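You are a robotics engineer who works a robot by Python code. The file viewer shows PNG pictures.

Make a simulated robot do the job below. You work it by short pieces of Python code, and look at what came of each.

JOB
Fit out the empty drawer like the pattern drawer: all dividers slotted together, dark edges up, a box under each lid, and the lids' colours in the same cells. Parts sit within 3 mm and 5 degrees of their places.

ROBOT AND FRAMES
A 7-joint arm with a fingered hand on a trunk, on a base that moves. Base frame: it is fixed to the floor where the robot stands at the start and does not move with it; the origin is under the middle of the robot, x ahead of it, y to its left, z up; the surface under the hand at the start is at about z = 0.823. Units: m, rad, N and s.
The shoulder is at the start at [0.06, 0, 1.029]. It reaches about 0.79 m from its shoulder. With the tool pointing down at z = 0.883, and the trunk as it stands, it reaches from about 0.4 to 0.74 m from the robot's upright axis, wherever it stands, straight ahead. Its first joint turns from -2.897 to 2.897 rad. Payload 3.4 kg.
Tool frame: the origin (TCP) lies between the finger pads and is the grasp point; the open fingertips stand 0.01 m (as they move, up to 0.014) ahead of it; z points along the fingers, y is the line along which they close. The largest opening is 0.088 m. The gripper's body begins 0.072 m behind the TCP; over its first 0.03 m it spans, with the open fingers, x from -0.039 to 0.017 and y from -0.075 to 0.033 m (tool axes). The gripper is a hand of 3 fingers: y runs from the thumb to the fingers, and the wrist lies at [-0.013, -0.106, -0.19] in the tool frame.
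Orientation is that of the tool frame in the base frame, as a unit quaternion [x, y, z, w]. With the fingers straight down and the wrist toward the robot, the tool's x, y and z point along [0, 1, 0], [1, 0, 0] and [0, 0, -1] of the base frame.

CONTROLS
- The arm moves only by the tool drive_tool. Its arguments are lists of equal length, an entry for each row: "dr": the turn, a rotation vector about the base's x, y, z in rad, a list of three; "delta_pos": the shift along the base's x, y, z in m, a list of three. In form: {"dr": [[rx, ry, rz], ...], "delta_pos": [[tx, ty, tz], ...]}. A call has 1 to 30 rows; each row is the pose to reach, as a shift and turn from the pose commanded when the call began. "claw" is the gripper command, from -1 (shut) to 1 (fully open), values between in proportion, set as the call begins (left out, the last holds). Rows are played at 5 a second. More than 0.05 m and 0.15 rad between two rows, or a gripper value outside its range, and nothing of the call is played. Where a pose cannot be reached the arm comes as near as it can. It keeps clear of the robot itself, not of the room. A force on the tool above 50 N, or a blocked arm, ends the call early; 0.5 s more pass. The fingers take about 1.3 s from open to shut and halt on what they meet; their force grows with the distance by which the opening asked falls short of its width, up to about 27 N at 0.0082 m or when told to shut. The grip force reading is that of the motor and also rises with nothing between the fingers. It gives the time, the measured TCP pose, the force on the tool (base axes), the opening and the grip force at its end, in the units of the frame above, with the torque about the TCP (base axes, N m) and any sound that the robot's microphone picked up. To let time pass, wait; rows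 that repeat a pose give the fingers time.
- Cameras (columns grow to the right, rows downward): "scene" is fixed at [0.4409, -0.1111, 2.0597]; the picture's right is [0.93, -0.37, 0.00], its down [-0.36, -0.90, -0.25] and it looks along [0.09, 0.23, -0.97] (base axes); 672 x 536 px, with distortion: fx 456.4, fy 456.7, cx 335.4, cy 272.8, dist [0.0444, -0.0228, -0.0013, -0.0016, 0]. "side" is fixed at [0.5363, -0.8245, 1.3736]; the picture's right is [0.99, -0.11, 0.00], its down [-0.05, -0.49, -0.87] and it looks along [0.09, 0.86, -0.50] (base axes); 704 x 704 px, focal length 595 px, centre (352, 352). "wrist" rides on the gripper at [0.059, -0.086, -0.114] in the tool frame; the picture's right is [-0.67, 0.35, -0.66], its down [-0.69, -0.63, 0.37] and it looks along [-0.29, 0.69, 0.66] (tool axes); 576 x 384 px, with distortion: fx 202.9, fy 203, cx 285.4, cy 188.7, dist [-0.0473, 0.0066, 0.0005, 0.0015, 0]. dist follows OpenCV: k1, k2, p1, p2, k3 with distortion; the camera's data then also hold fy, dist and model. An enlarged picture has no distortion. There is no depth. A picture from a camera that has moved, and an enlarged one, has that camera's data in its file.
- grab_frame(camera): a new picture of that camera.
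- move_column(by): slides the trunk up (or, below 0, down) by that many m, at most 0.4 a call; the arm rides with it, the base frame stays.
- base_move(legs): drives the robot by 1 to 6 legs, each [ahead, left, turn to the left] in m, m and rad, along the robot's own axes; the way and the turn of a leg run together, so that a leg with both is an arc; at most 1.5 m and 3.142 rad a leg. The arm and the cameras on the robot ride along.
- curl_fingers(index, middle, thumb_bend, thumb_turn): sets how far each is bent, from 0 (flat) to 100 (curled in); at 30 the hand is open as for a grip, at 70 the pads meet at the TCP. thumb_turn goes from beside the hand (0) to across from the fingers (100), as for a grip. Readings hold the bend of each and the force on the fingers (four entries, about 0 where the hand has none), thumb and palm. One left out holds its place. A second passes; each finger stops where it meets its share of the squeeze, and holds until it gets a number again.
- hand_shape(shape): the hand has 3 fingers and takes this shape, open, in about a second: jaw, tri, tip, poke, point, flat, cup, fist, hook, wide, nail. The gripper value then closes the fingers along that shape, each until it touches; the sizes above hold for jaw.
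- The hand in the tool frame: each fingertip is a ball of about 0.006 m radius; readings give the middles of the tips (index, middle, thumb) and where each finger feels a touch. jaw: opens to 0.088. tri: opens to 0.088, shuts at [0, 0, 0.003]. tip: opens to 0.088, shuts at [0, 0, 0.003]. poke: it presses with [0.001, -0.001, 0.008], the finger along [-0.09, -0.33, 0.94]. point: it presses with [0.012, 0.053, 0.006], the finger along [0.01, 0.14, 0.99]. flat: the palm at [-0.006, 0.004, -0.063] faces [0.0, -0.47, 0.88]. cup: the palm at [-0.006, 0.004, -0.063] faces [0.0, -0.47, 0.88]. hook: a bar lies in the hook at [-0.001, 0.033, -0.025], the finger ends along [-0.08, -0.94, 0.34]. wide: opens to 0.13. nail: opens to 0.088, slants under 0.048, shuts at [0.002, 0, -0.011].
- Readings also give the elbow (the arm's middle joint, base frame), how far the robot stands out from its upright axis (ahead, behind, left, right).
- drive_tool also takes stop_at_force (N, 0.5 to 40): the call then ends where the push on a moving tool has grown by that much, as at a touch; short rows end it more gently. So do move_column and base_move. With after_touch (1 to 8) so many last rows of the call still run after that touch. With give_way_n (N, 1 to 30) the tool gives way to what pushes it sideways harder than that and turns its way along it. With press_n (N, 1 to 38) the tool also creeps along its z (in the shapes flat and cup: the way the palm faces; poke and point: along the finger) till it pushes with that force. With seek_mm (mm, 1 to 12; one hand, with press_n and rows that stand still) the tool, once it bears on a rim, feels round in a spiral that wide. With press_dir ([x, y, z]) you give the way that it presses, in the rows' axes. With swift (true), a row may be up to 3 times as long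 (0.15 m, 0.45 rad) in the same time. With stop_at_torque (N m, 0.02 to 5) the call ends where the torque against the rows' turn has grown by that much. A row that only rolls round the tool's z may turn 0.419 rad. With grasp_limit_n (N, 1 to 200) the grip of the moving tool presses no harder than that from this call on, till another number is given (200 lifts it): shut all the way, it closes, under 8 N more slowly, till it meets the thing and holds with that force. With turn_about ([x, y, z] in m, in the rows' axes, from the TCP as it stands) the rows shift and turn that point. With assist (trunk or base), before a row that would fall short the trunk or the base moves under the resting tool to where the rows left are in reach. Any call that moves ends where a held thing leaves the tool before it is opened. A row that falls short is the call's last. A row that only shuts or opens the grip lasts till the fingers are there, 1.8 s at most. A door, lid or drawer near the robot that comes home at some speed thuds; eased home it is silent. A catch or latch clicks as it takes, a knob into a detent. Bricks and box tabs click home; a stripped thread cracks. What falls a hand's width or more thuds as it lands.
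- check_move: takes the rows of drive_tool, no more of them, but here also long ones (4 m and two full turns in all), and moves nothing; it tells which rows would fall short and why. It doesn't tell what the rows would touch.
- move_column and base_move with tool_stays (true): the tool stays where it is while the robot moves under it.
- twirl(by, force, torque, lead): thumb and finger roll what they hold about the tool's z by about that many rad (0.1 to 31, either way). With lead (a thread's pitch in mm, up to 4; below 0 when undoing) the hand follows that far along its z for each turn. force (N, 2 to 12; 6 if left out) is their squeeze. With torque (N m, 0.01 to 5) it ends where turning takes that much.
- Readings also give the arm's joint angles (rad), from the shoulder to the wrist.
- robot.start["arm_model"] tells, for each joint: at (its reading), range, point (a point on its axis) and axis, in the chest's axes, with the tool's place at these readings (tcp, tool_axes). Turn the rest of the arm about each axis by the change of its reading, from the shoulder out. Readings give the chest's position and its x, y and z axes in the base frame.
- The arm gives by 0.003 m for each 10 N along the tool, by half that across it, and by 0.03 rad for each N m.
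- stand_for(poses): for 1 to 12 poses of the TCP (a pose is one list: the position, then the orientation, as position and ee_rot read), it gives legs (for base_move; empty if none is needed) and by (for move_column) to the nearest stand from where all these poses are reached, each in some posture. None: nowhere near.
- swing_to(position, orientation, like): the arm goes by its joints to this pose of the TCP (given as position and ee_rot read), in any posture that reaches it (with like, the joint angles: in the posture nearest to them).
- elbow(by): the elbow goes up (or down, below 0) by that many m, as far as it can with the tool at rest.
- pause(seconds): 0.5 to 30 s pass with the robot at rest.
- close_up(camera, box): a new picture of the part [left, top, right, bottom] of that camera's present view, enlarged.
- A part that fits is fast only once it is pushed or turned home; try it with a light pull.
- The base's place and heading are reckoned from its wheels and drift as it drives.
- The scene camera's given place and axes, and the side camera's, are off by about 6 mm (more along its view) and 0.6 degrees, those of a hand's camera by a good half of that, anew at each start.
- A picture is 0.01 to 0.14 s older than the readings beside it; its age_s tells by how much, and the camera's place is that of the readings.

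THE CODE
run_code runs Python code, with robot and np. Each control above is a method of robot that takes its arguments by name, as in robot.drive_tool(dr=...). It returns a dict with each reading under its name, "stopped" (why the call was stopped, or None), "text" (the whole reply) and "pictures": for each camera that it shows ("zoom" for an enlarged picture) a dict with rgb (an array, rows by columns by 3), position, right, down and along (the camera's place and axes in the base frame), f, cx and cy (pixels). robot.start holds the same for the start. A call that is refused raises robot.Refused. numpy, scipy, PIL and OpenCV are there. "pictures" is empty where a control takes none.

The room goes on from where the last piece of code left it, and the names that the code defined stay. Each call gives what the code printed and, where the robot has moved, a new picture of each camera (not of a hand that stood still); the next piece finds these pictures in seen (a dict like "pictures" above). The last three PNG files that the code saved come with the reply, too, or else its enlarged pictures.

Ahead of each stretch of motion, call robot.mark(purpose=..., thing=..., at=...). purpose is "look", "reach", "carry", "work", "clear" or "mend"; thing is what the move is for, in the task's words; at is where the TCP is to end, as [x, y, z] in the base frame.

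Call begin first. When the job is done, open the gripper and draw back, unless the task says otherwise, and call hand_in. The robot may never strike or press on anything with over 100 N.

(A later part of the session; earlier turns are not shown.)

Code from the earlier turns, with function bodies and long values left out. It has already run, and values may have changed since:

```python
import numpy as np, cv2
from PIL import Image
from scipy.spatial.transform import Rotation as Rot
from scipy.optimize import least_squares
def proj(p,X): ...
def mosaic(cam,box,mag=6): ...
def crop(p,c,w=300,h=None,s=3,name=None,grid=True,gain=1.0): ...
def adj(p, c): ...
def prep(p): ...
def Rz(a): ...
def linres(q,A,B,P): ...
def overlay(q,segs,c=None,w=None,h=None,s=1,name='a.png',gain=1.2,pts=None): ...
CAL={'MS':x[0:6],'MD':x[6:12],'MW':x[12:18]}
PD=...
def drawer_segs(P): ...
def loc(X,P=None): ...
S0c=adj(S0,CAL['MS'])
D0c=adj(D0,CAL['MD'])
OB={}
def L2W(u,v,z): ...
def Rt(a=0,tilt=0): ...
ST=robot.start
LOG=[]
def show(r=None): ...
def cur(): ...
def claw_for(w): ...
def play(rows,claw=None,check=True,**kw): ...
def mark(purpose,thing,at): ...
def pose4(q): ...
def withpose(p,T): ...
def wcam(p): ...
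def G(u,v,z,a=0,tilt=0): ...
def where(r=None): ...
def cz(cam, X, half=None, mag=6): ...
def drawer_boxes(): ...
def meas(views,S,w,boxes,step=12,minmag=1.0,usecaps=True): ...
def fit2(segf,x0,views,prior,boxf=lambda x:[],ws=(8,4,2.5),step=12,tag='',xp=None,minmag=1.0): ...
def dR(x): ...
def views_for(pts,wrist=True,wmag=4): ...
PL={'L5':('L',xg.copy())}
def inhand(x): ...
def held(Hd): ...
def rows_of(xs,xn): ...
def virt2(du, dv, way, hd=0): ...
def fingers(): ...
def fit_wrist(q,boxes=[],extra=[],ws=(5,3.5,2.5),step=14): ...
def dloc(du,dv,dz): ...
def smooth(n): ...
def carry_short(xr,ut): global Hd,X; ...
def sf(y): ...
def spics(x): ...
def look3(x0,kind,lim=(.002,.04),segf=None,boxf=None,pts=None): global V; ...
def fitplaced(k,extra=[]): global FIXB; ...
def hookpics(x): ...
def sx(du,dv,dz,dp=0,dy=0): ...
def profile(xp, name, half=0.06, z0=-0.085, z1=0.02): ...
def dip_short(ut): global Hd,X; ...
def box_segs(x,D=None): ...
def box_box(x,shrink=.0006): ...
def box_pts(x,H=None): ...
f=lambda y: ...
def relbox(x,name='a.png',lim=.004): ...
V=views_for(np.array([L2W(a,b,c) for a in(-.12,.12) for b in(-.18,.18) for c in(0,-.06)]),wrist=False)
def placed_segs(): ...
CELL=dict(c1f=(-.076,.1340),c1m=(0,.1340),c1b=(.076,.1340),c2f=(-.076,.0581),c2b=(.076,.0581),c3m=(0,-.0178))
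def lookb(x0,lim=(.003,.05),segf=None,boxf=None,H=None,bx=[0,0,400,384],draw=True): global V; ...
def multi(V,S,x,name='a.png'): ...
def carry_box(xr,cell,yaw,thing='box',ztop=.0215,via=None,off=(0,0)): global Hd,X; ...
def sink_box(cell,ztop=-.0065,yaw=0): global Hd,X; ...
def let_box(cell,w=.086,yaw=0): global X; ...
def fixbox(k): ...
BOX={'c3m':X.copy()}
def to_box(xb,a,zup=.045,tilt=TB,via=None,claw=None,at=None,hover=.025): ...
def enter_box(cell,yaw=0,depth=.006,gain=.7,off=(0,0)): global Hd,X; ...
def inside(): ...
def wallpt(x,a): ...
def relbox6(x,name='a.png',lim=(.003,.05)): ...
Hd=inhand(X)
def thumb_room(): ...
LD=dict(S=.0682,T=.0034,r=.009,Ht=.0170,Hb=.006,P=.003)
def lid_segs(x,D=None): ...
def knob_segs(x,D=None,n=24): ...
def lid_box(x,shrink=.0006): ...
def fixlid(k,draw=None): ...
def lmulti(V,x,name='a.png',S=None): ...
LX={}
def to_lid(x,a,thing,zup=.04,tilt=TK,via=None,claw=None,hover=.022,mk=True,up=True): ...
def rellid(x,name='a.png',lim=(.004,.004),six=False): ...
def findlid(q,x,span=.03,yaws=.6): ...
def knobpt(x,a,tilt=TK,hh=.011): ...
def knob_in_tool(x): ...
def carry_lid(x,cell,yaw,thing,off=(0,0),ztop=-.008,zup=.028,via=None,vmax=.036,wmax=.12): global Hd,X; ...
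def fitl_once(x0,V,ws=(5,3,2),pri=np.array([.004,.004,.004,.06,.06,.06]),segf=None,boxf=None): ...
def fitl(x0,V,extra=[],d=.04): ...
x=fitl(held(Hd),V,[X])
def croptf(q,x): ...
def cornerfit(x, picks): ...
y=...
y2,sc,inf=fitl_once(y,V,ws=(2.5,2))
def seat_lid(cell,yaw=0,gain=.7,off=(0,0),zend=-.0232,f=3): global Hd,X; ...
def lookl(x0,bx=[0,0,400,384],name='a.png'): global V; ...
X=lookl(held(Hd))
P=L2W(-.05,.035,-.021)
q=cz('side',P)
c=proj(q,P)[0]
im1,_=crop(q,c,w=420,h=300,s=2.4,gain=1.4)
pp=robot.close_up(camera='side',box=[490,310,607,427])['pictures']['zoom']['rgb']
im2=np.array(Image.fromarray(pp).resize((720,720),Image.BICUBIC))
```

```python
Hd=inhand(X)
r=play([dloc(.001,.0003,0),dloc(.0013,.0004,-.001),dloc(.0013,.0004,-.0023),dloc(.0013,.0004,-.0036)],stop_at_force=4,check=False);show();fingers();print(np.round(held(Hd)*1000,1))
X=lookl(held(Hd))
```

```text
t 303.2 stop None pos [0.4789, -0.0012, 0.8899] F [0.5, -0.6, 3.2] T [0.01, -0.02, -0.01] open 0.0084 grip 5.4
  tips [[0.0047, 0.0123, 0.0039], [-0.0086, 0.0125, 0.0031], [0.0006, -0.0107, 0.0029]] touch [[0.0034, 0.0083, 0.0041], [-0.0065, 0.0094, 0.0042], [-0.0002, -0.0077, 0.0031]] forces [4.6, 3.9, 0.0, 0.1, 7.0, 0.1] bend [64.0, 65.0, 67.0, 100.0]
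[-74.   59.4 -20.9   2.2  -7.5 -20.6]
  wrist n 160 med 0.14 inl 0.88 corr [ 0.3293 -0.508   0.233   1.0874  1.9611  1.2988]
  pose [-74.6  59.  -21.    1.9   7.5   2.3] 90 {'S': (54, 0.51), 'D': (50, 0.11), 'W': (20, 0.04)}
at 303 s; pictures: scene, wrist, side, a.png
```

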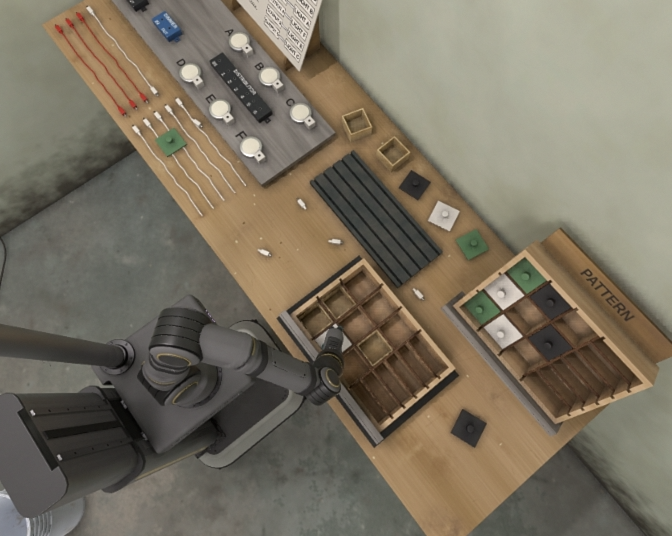

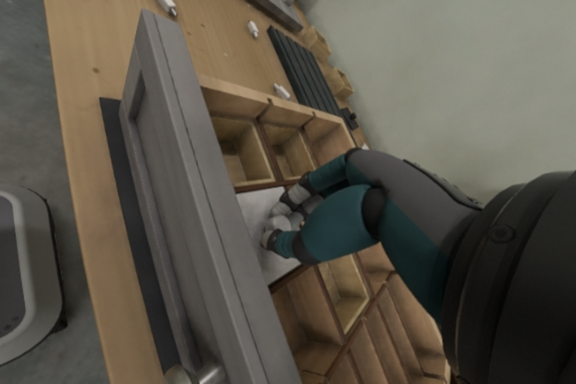

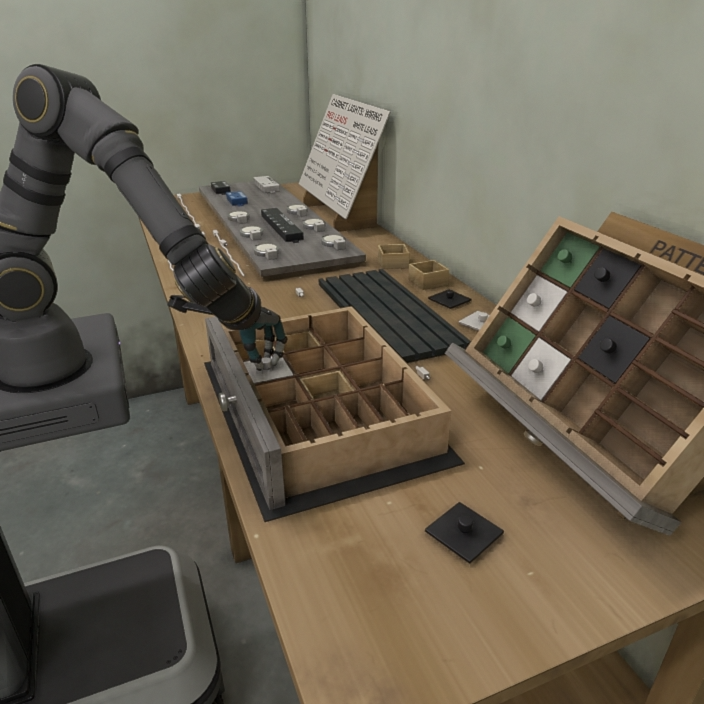

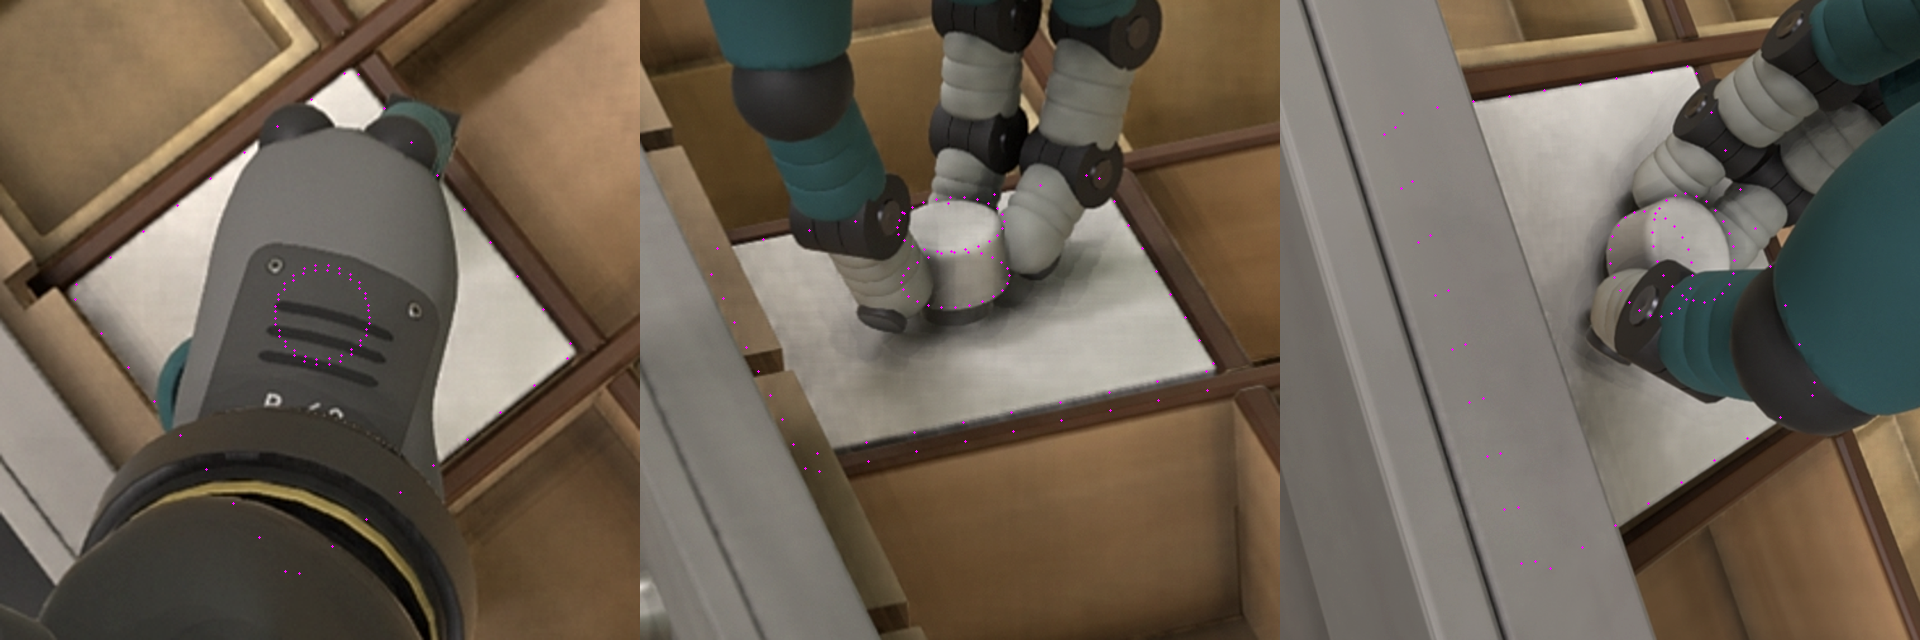

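```python
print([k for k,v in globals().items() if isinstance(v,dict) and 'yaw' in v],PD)
for k in('k2','g2','k1','w1'):
    x=np.r_[OB[k][:4],0,0] if k not in LX else LX[k];Vv=views_for(box_pts(x,.003),wrist=False)
    D_=lambda y:dict(LD,S=y[4],T=y[5])
    y=fit2(lambda y:lid_segs(np.r_[y[:4],0,0],D_(y)),np.r_[x[:4],.0682,.0043],Vv,np.array([.003,.003,.003,.03,.002,.002]),boxf=lambda y:lid_box(np.r_[y[:4],0,0],.0012),ws=(3,2),step=8);print(k,np.round(y*1000,2))
q=cz('side',L2W(*LX['k2'][:3]));c=proj(q,L2W(*(LX['k2'][:3]+dR(LX['k2'])@[-.034,-.034,0])))[0]
crop(q,c-[0,30],w=260,h=160,s=5,name='a.png',gain=2)
q=cz('side',L2W(*LX['g2'][:3]));c=proj(q,L2W(*LX['g2'][:3]))[0]
crop(q,c,w=200,h=120,s=7,name='b.png',gain=1.8)
```

```text
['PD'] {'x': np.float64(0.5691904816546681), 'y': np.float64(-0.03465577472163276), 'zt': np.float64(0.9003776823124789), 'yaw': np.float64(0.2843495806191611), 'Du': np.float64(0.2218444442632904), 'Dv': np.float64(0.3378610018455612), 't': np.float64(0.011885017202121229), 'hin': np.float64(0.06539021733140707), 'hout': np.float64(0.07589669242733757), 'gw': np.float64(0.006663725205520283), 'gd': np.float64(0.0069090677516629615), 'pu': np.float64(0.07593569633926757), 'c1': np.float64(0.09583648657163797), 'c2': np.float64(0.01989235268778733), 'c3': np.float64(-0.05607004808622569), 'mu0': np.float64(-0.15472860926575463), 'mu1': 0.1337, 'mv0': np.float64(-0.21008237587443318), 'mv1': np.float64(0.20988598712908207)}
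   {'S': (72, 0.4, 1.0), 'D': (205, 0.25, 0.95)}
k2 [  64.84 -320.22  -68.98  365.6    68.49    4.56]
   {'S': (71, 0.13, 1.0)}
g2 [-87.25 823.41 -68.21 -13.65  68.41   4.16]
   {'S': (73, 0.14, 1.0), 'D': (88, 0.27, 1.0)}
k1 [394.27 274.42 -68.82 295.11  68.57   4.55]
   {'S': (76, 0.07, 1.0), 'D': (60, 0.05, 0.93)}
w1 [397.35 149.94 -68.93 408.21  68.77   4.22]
at 303 s; pictures: a.png, b.png
```

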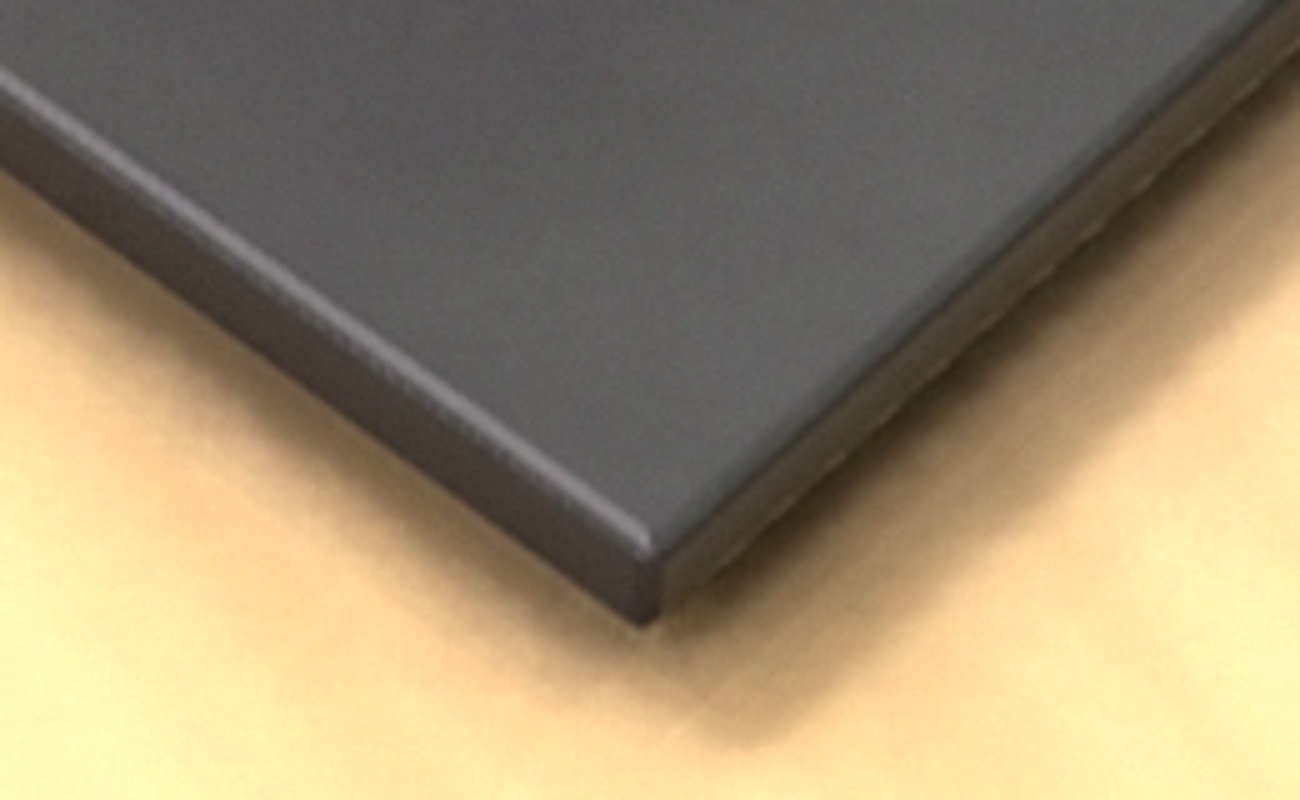

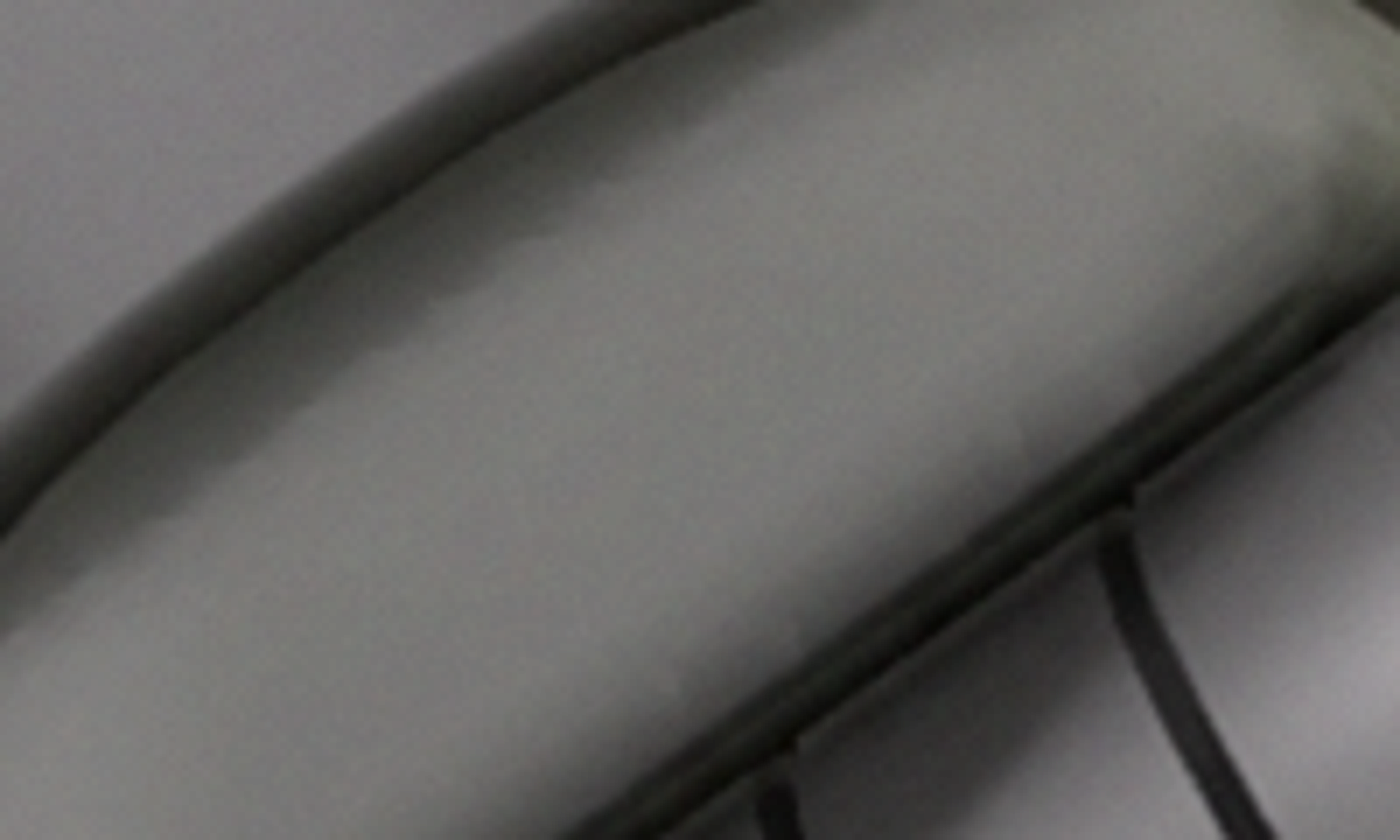

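```python
LD.update(S=.0685,T=.0045)
x,sc,inf=fitl_once(X,V,ws=(3,2));print(np.round(x*1000,2),sc,inf)
x,sc,inf=fitl_once(X,{k:V[k] for k in 'SD'},ws=(3,2));print(np.round(x*1000,2),sc,inf)
print({k:np.round(np.array(v)[:6]*1000,1).tolist() if not isinstance(v,dict) else v for k,v in PL.items()} if not isinstance(list(PL.values())[0],tuple) else PL)
P=L2W(-.05,.035,-.021);q=cz('side',P);c=proj(q,P)[0];crop(q,c,w=300,h=200,s=4.5,gain=1.5,name='a.png')
pp=robot.close_up(camera='scene',box=[455,270,567,359])['pictures']['zoom']['rgb']
Image.fromarray(pp).resize((1344,1072),Image.BICUBIC).save('b.png')
```

```text
[-74.79  58.86 -20.88   2.96   4.28   4.11] 100.0062153063617 {'S': (52, 0.26), 'D': (52, 0.1), 'W': (29, 0.07)}
[-74.77  59.06 -21.02   0.85   4.38   2.19] 89.39611158058557 {'S': (53, 0.11), 'D': (51, 0.09)}
{'L5': ('L', array([ 0.038 ,  0.0001, -0.0212,  0.    ,  0.    ,  0.    ])), 'L4': ('L', array([-0.0379,  0.0002, -0.0212,  0.    ,  0.    ,  0.    ])), 'C3': ('C', array([ 0.0001,  0.096 , -0.021 ,  1.5708,  0.    ,  0.    ])), 'C2': ('N', array([ 0.0001, -0.0558, -0.021 , -1.5708,  0.    ,  0.    ])), 'C1': ('C', array([ 0.0003,  0.0202, -0.021 , -1.5708,  0.    ,  0.    ])), 'S3': ('S', array([ 0.0001, -0.1134, -0.0213,  0.    ,  0.    ,  0.    ])), 'S2': ('S', array([ 0.076 , -0.113 , -0.0213,  0.    ,  0.    ,  0.    ])), 'S1': ('S', array([-0.076 , -0.1133, -0.0213,  0.    ,  0.    ,  0.    ]))}
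at 303 s; pictures: a.png, b.png
```

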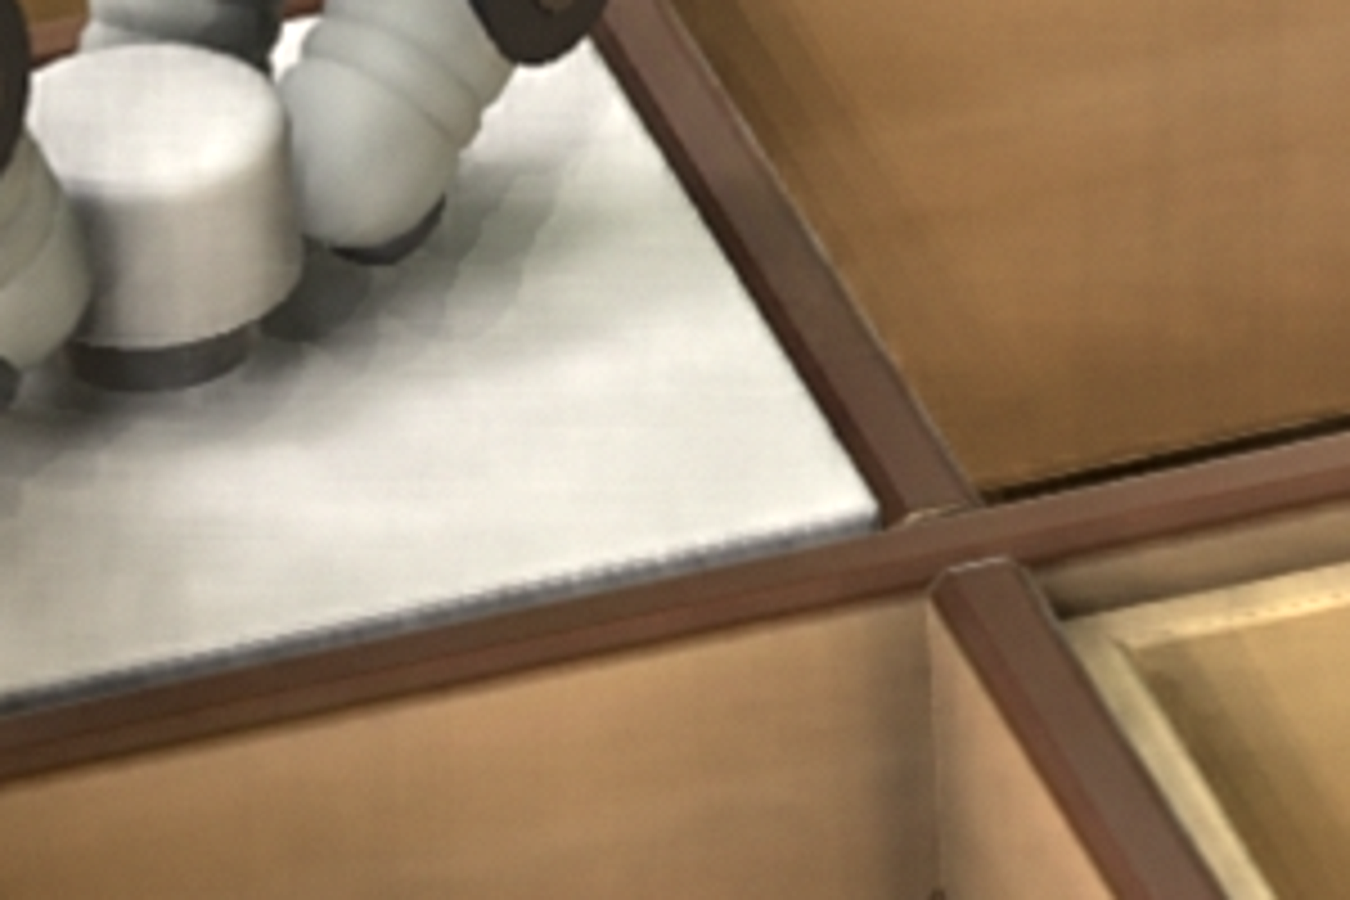

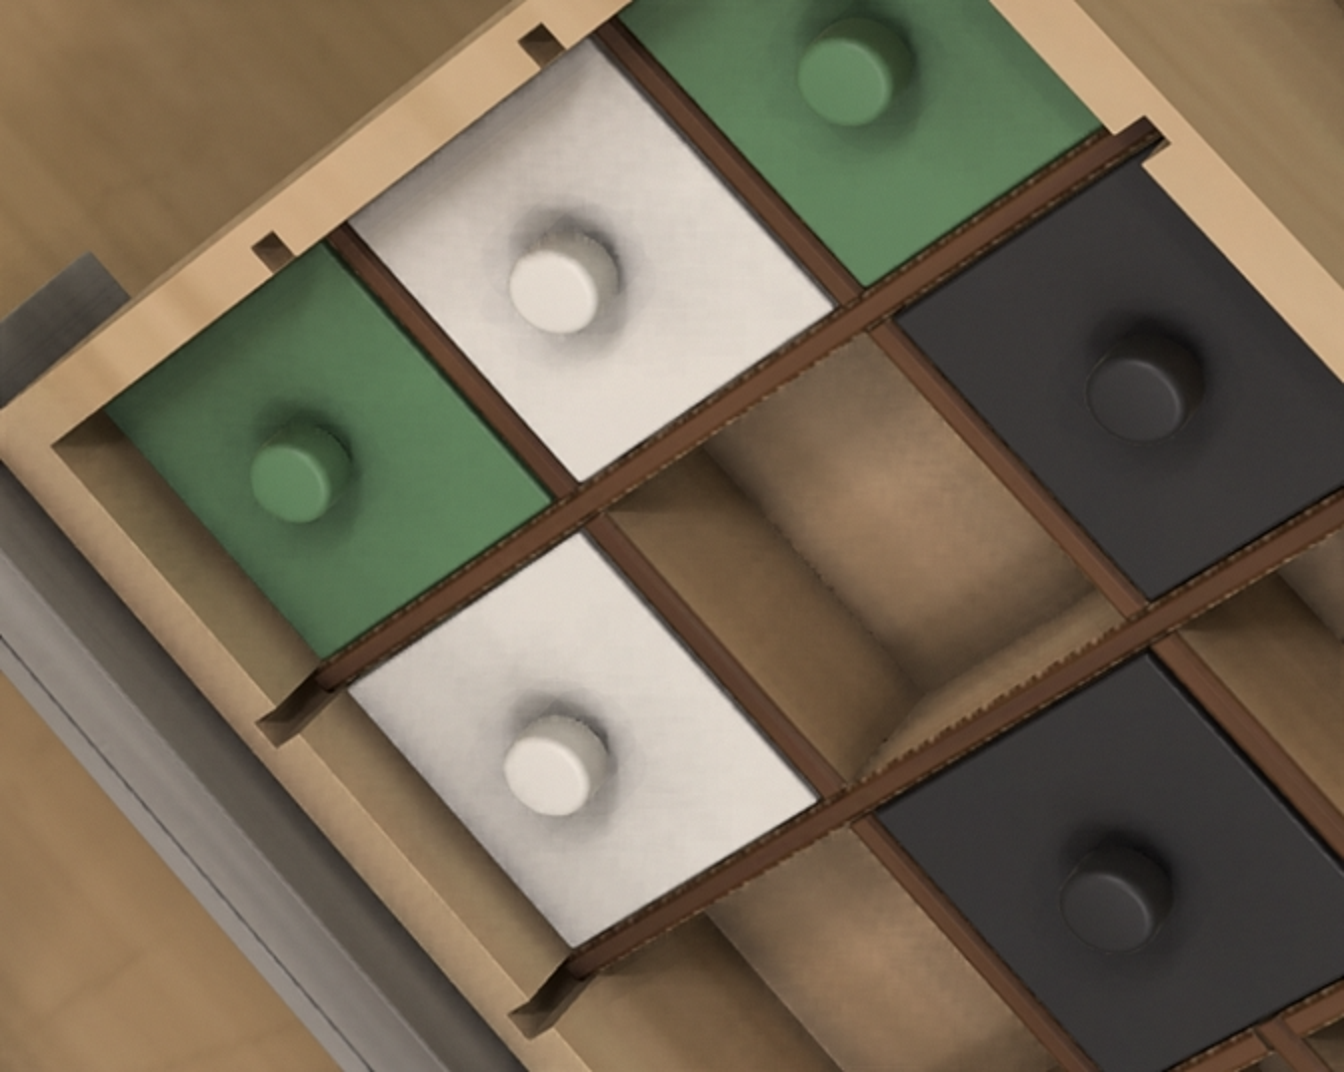

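```python
def let_lid(thing,w=.030,up=.045,R=None,dxy=(0,0)):
    p0,R0=cur();mark('clear',thing,p0+np.array(dloc(*dxy,up))[:3])
    rows=[dloc(0,0,.0015),dloc(0,0,.002)]+[dloc(dxy[0]*max(0,(t-.4)/.6),dxy[1]*max(0,(t-.4)/.6),.002+(up-.002)*t) for t in (.1,.35,.68,.92,1)]
    r=play(rows,claw=claw_for(w));show();print(where())
let_lid('white lid',w=.026,up=.05)
LID={};LID['c2f']=lookl(X)
print('base',loc(np.r_[ST['robot x, y, heading'][:2],0.9]))
```

```text
t 305.0 stop None pos [0.4792, -0.0002, 0.9384] F [-0.4, -0.5, 0.6] T [0.0, 0.05, -0.06] open 0.0246 grip 0.1
(array([-0.0775,  0.0609,  0.0404]), array([ 0.0008, -0.0248,  0.6062]))
  wrist n 245 med 0.14 inl 1.0 corr [ 0.3937 -0.5154  0.2638  1.2891  2.4003  1.2395]
  pose [-74.9  58.8 -20.8   3.9   3.5   4.1] 114 {'S': (42, 0.33), 'D': (61, 0.08), 'W': (56, 0.31)}
base [-0.4708  0.2095 -0.0004]
at 305 s; pictures: scene, wrist, side, a.png
```

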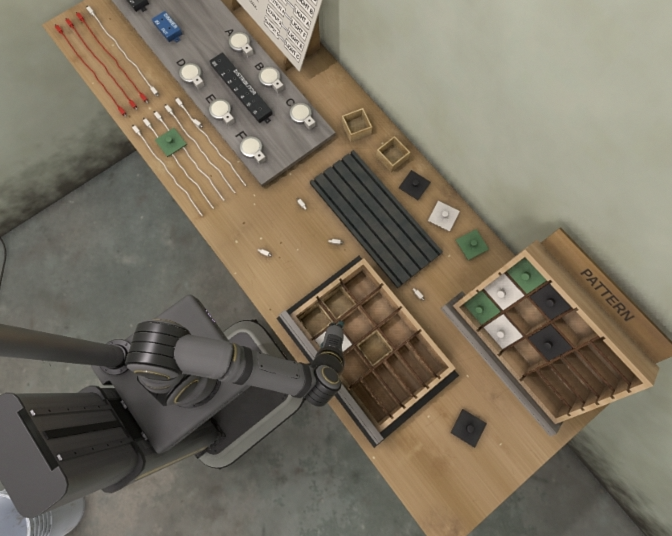

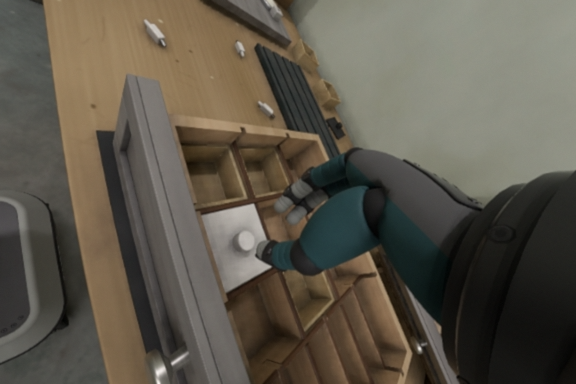

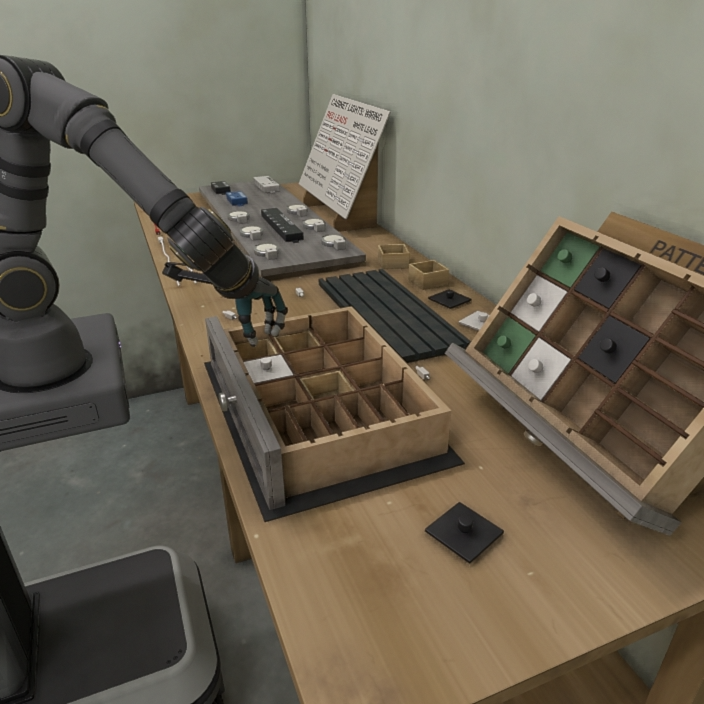

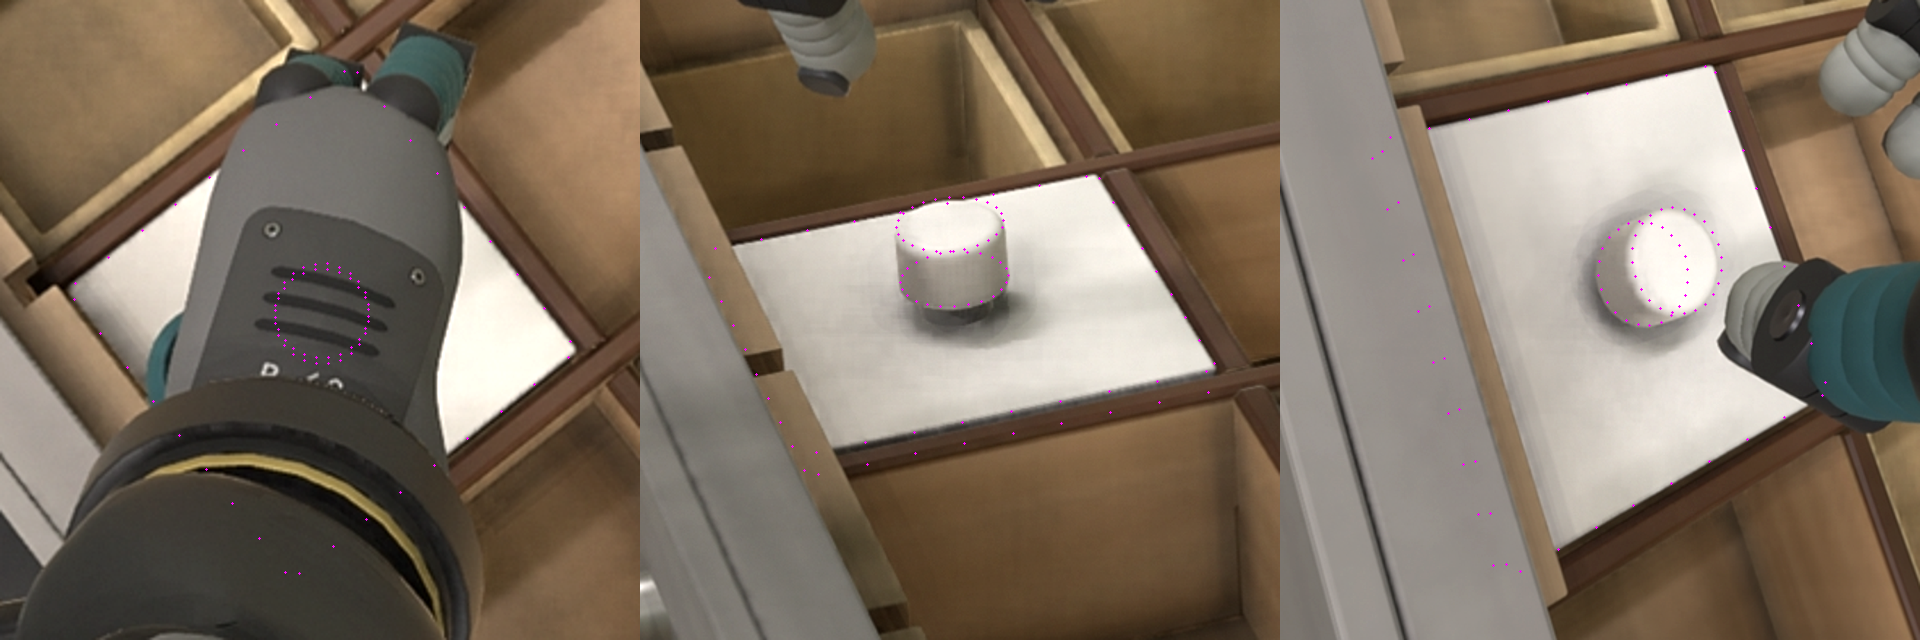

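```python
Sv=mosaic('scene',[440,225,660,440]);prep(Sv);Sv=adj(Sv,CAL['MS'])
Dv=mosaic('side',[440,205,704,540]);prep(Dv);Dv=adj(Dv,CAL['MD'])
Sb=adj(S0c,CAL['MS']);Db=adj(D0c,CAL['MD'])
ou,ov=.111+.012,.169+.012
obs=[(Sb,(-ou,ov,0),(464,305)),(Sb,(ou,ov,0),(537,247)),(Sb,(ou,-ov,0),(643,386)),(Sb,(-ou,-ov,0),(553,421)),(Db,(-ou,ov,0),(468,343)),(Db,(ou,ov,0),(560,218)),(Db,(-ou,-ov,0),(651,503))]
def PT(y):
    T=np.eye(4);R=Rot.from_rotvec(y[3:]).as_matrix();o=L2W(0,0,0);T[:3,:3]=R;T[:3,3]=o+y[:3]-R@o;return T
res=lambda y:np.concatenate([proj(c,(PT(y)@np.r_[L2W(*p),1])[:3])[0]-uv for c,p,uv in obs])
s=least_squares(res,np.r_[Rz(PD['yaw'])@[.33,-.22,.06],0,-.6,0]);print(np.round(s.fun,1),s.x);yp=s.x
def inpat(y): return {k:withpose(q,np.linalg.inv(PT(y))@pose4(q)) for k,q in(('S',Sv),('D',Dv))}
SG=[(s_[1],s_[2],None) for s_ in drawer_segs(PD) if s_[0][0] in'oig']
for w in(12,8,4,2.5):
    M=meas(inpat(yp),SG,w,drawer_boxes(),12,1.5,usecaps=False);sig=.5*max(1,w/3)
    def res(y):
        Vp=inpat(y);return np.concatenate([linres(Vp[k],SG[i][0],SG[i][1],P)/sig for k,i,P in M])
    s=least_squares(res,yp,loss='cauchy',x_scale=1e-3);yp=s.x;print(len(s.fun),np.median(np.abs(s.fun))*sig,np.round(yp,4))
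VP=inpat(yp)
overlay(VP['S'],[(a_,b_) for a_,b_,_ in SG],s=.8,name='b.png');overlay(VP['D'],[(a_,b_) for a_,b_,_ in SG],s=.55,name='c.png')
for cell in CELL:
    x,sc,inf=fitl_once(np.r_[CELL[cell],-.0215,0,0,0],VP,ws=(4,3,2),pri=np.array([.003,.003,.003,.01,.004,.004]));print(cell,np.round(x*1000,1),int(sc),inf)
    if cell=='c2f': lmulti(VP,x)
```

```text
[-9.5 -3.6 -7.9  1.2 10.9 -0.1  1.5 -1.8  2.7  5.5  4.9 -4.5 -4.5  1.8] [ 0.3505 -0.1489  0.1073  0.3107 -0.9342 -0.0136]
841 0.4531476344139646 [ 0.3454 -0.1488  0.1102  0.2725 -0.9225 -0.0003]
1098 0.18962121038930194 [ 0.3451 -0.1488  0.1103  0.2694 -0.9211  0.0002]
1089 0.17834278070413348 [ 0.3451 -0.1488  0.1103  0.2693 -0.921   0.0003]
1076 0.17527228456774707 [ 0.3451 -0.1488  0.1103  0.2692 -0.921   0.0003]
c1f [-76.  133.9 -20.9   1.6   1.6  -2. ] 140 {'S': (67, 0.05), 'D': (89, 0.13)}
c1m [  0.1 133.8 -20.8   3.4   3.7   1.4] 134 {'S': (70, 0.27), 'D': (109, 0.16)}
c1b [ 76.  134.  -21.    2.8   0.9   1. ] 109 {'S': (51, 0.22), 'D': (99, 0.17)}
c2f [-75.8  57.7 -20.6   1.4   3.9   2.1] 162 {'S': (69, 0.19), 'D': (118, 0.11)}
c2b [ 75.9  58.2 -21.3   1.7  -2.4  -5.1] 123 {'S': (56, 0.15), 'D': (101, 0.16)}
c3m [ -0.2 -17.8 -21.3   1.3  -4.4  -4.2] 157 {'S': (78, 0.17), 'D': (119, 0.16)}
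at 305 s; pictures: b.png, c.png, a.png
```

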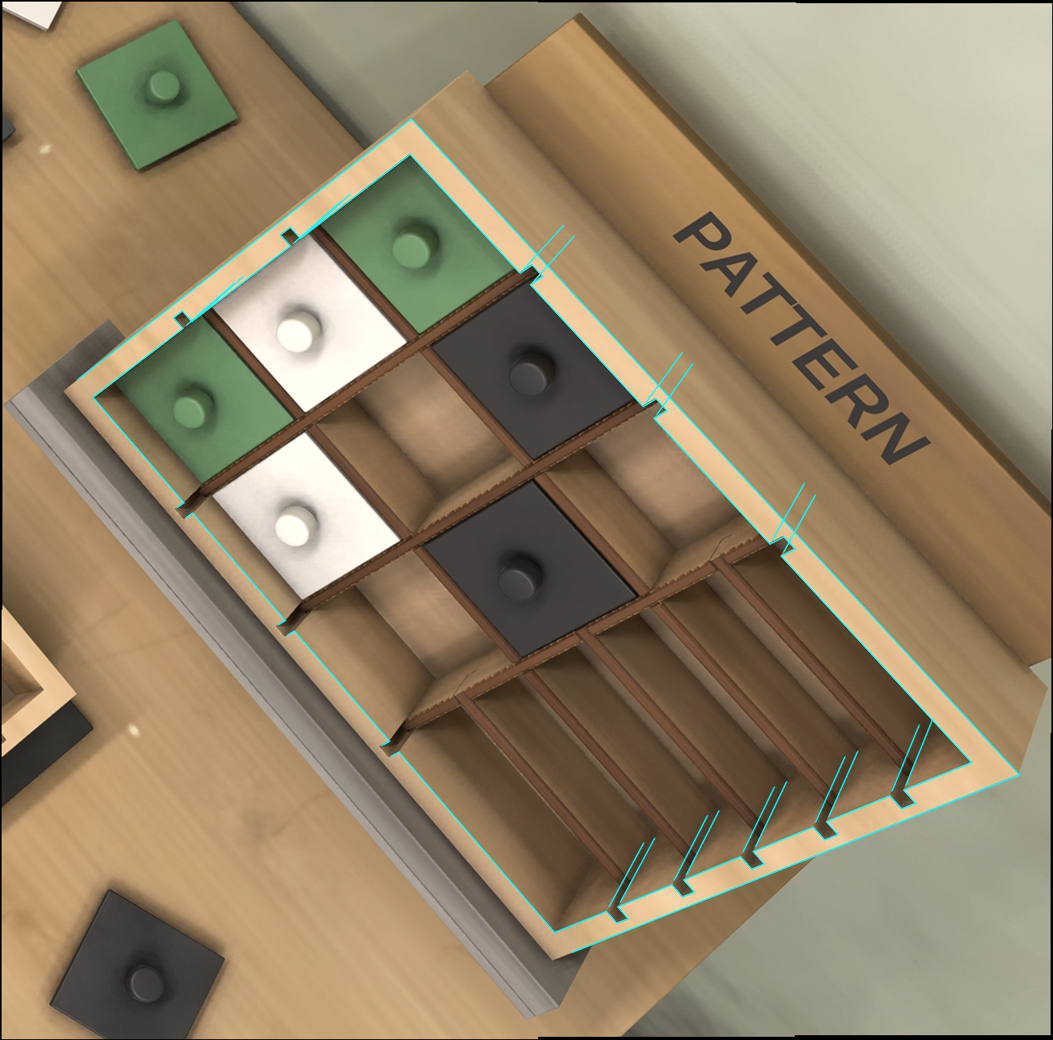

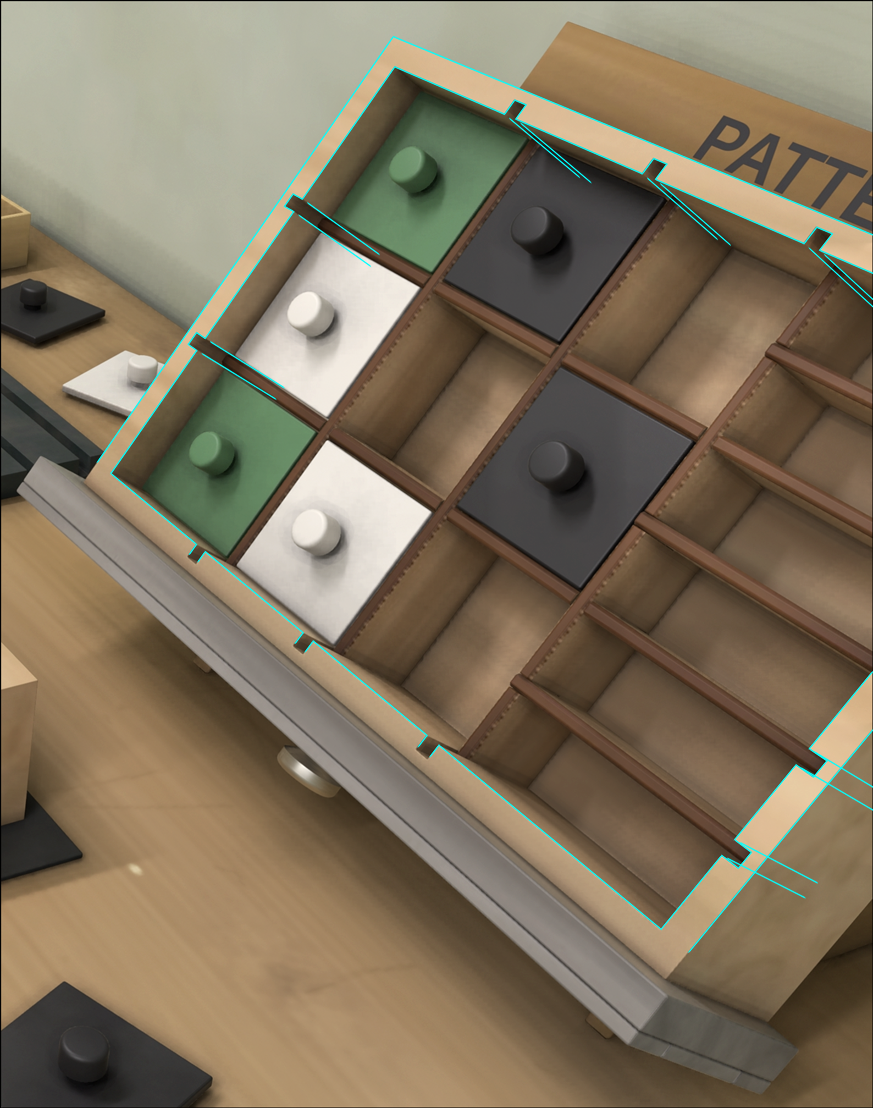

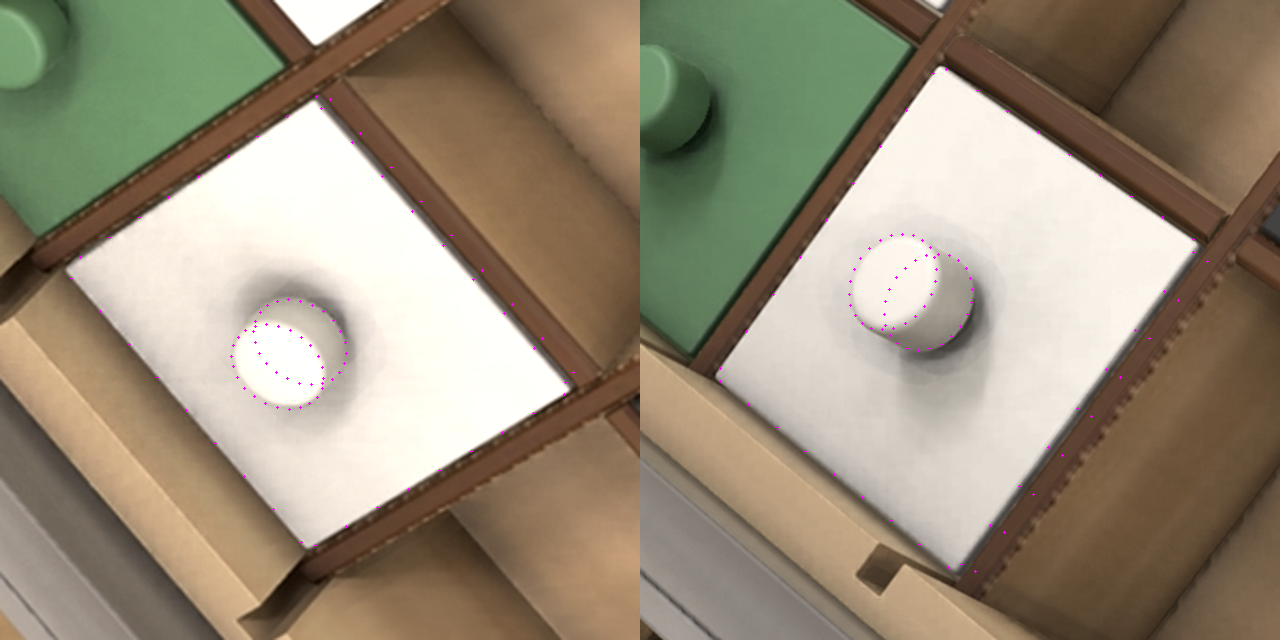

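```python
ZS=-.0209
xb2=fixbox('b2');xb1=fixbox('b1')
def sw(ub,vb,u,v,z,a,t):
    Rl=Rz(-PD['yaw'])@Rt(a,t).as_matrix();w=np.array([u,v,z])+Rl@[-.013,-.106,-.19];return np.linalg.norm(w-[ub+.06,vb,.131])
ub=-.383
for vb in(.31,.34,.37):
    print('vb',vb,'b2',[round(sw(ub,vb,*wallpt(xb2,xb2[3]),-.042,xb2[3],t),3) for t in(.1,.15,.2,.25)],'b1',[round(sw(ub,vb,*wallpt(xb1,xb1[3]),-.042,xb1[3],t),3) for t in(.1,.15,.2,.25)],
      'k1',[round(sw(ub,vb,.3942,.2743,-.054,-.15,t),3) for t in(.15,.2,.25,.3)])
du=ub+.4708
for dv in(.13,.15):
  for t in(.15,.2):
    print(dv,t,'b2',virt2(du,dv,[G(*wallpt(xb2,xb2[3]),.03,xb2[3],t),G(*wallpt(xb2,xb2[3]),-.042,xb2[3],t)])[:150])
    print(dv,t,'b1',virt2(du,dv,[G(*wallpt(xb1,xb1[3]),.03,xb1[3],t),G(*wallpt(xb1,xb1[3]),-.042,xb1[3],t)])[:150])
  for t in(.2,.25):print(dv,t,'k1',virt2(du,dv,[G(.3942,.2743,.0,-.15,t),G(.3942,.2743,-.054,-.15,t)])[:150])
```

```text
{'S': (106, 0.18, 0.93), 'D': (109, 0.71, 0.66)}
b2 [396.9 384.2 -37.5  37.6   0.    0. ] [ 0.3  0.4 -0.6  0.1  0.   0. ]
   {'S': (135, 0.23, 0.98), 'D': (107, 0.61, 0.82)}
b1 [ 377.2  523.9  -37.5 -273.5    0.     0. ] [ 0.4  0.5 -0.8 -0.   0.   0. ]
vb 0.31 b2 [np.float64(0.567), np.float64(0.558), np.float64(0.549), np.float64(0.542)] b1 [np.float64(0.598), np.float64(0.591), np.float64(0.585), np.float64(0.579)] k1 [np.float64(0.584), np.float64(0.576), np.float64(0.568), np.float64(0.561)]
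vb 0.34 b2 [np.float64(0.564), np.float64(0.556), np.float64(0.547), np.float64(0.539)] b1 [np.float64(0.586), np.float64(0.579), np.float64(0.573), np.float64(0.566)] k1 [np.float64(0.587), np.float64(0.578), np.float64(0.571), np.float64(0.563)]
vb 0.37 b2 [np.float64(0.564), np.float64(0.555), np.float64(0.547), np.float64(0.539)] b1 [np.float64(0.576), np.float64(0.569), np.float64(0.562), np.float64(0.555)] k1 [np.float64(0.59), np.float64(0.582), np.float64(0.574), np.float64(0.567)]
0.13 0.15 b2 every row is in reach

0.13 0.15 b1 would fall short: row 2, 3 (row 2: the arm is stretched; short by 0.006 m and 0.017 rad; another posture of the arm reaches the last pose; with assist
0.13 0.2 b2 every row is in reach

0.13 0.2 b1 every row is in reach

0.13 0.2 k1 would fall short: row 2 (row 2: the arm is stretched; short by 0.003 m and 0.0 rad; no clear posture reaches the last pose from here; it does with the
0.13 0.25 k1 every row is in reach

0.15 0.15 b2 every row is in reach

0.15 0.15 b1 every row is in reach

0.15 0.2 b2 every row is in reach

0.15 0.2 b1 every row is in reach

0.15 0.2 k1 would fall short: row 2, 3 (row 2: the arm is stretched; short by 0.006 m and 0.017 rad; no clear posture reaches the last pose from here; it does wit
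0.15 0.25 k1 every row is in reach
at 305 s; pictures: scene, wrist, side, 2704_zoom.png, 2705_zoom.png, 2706_zoom.png
```

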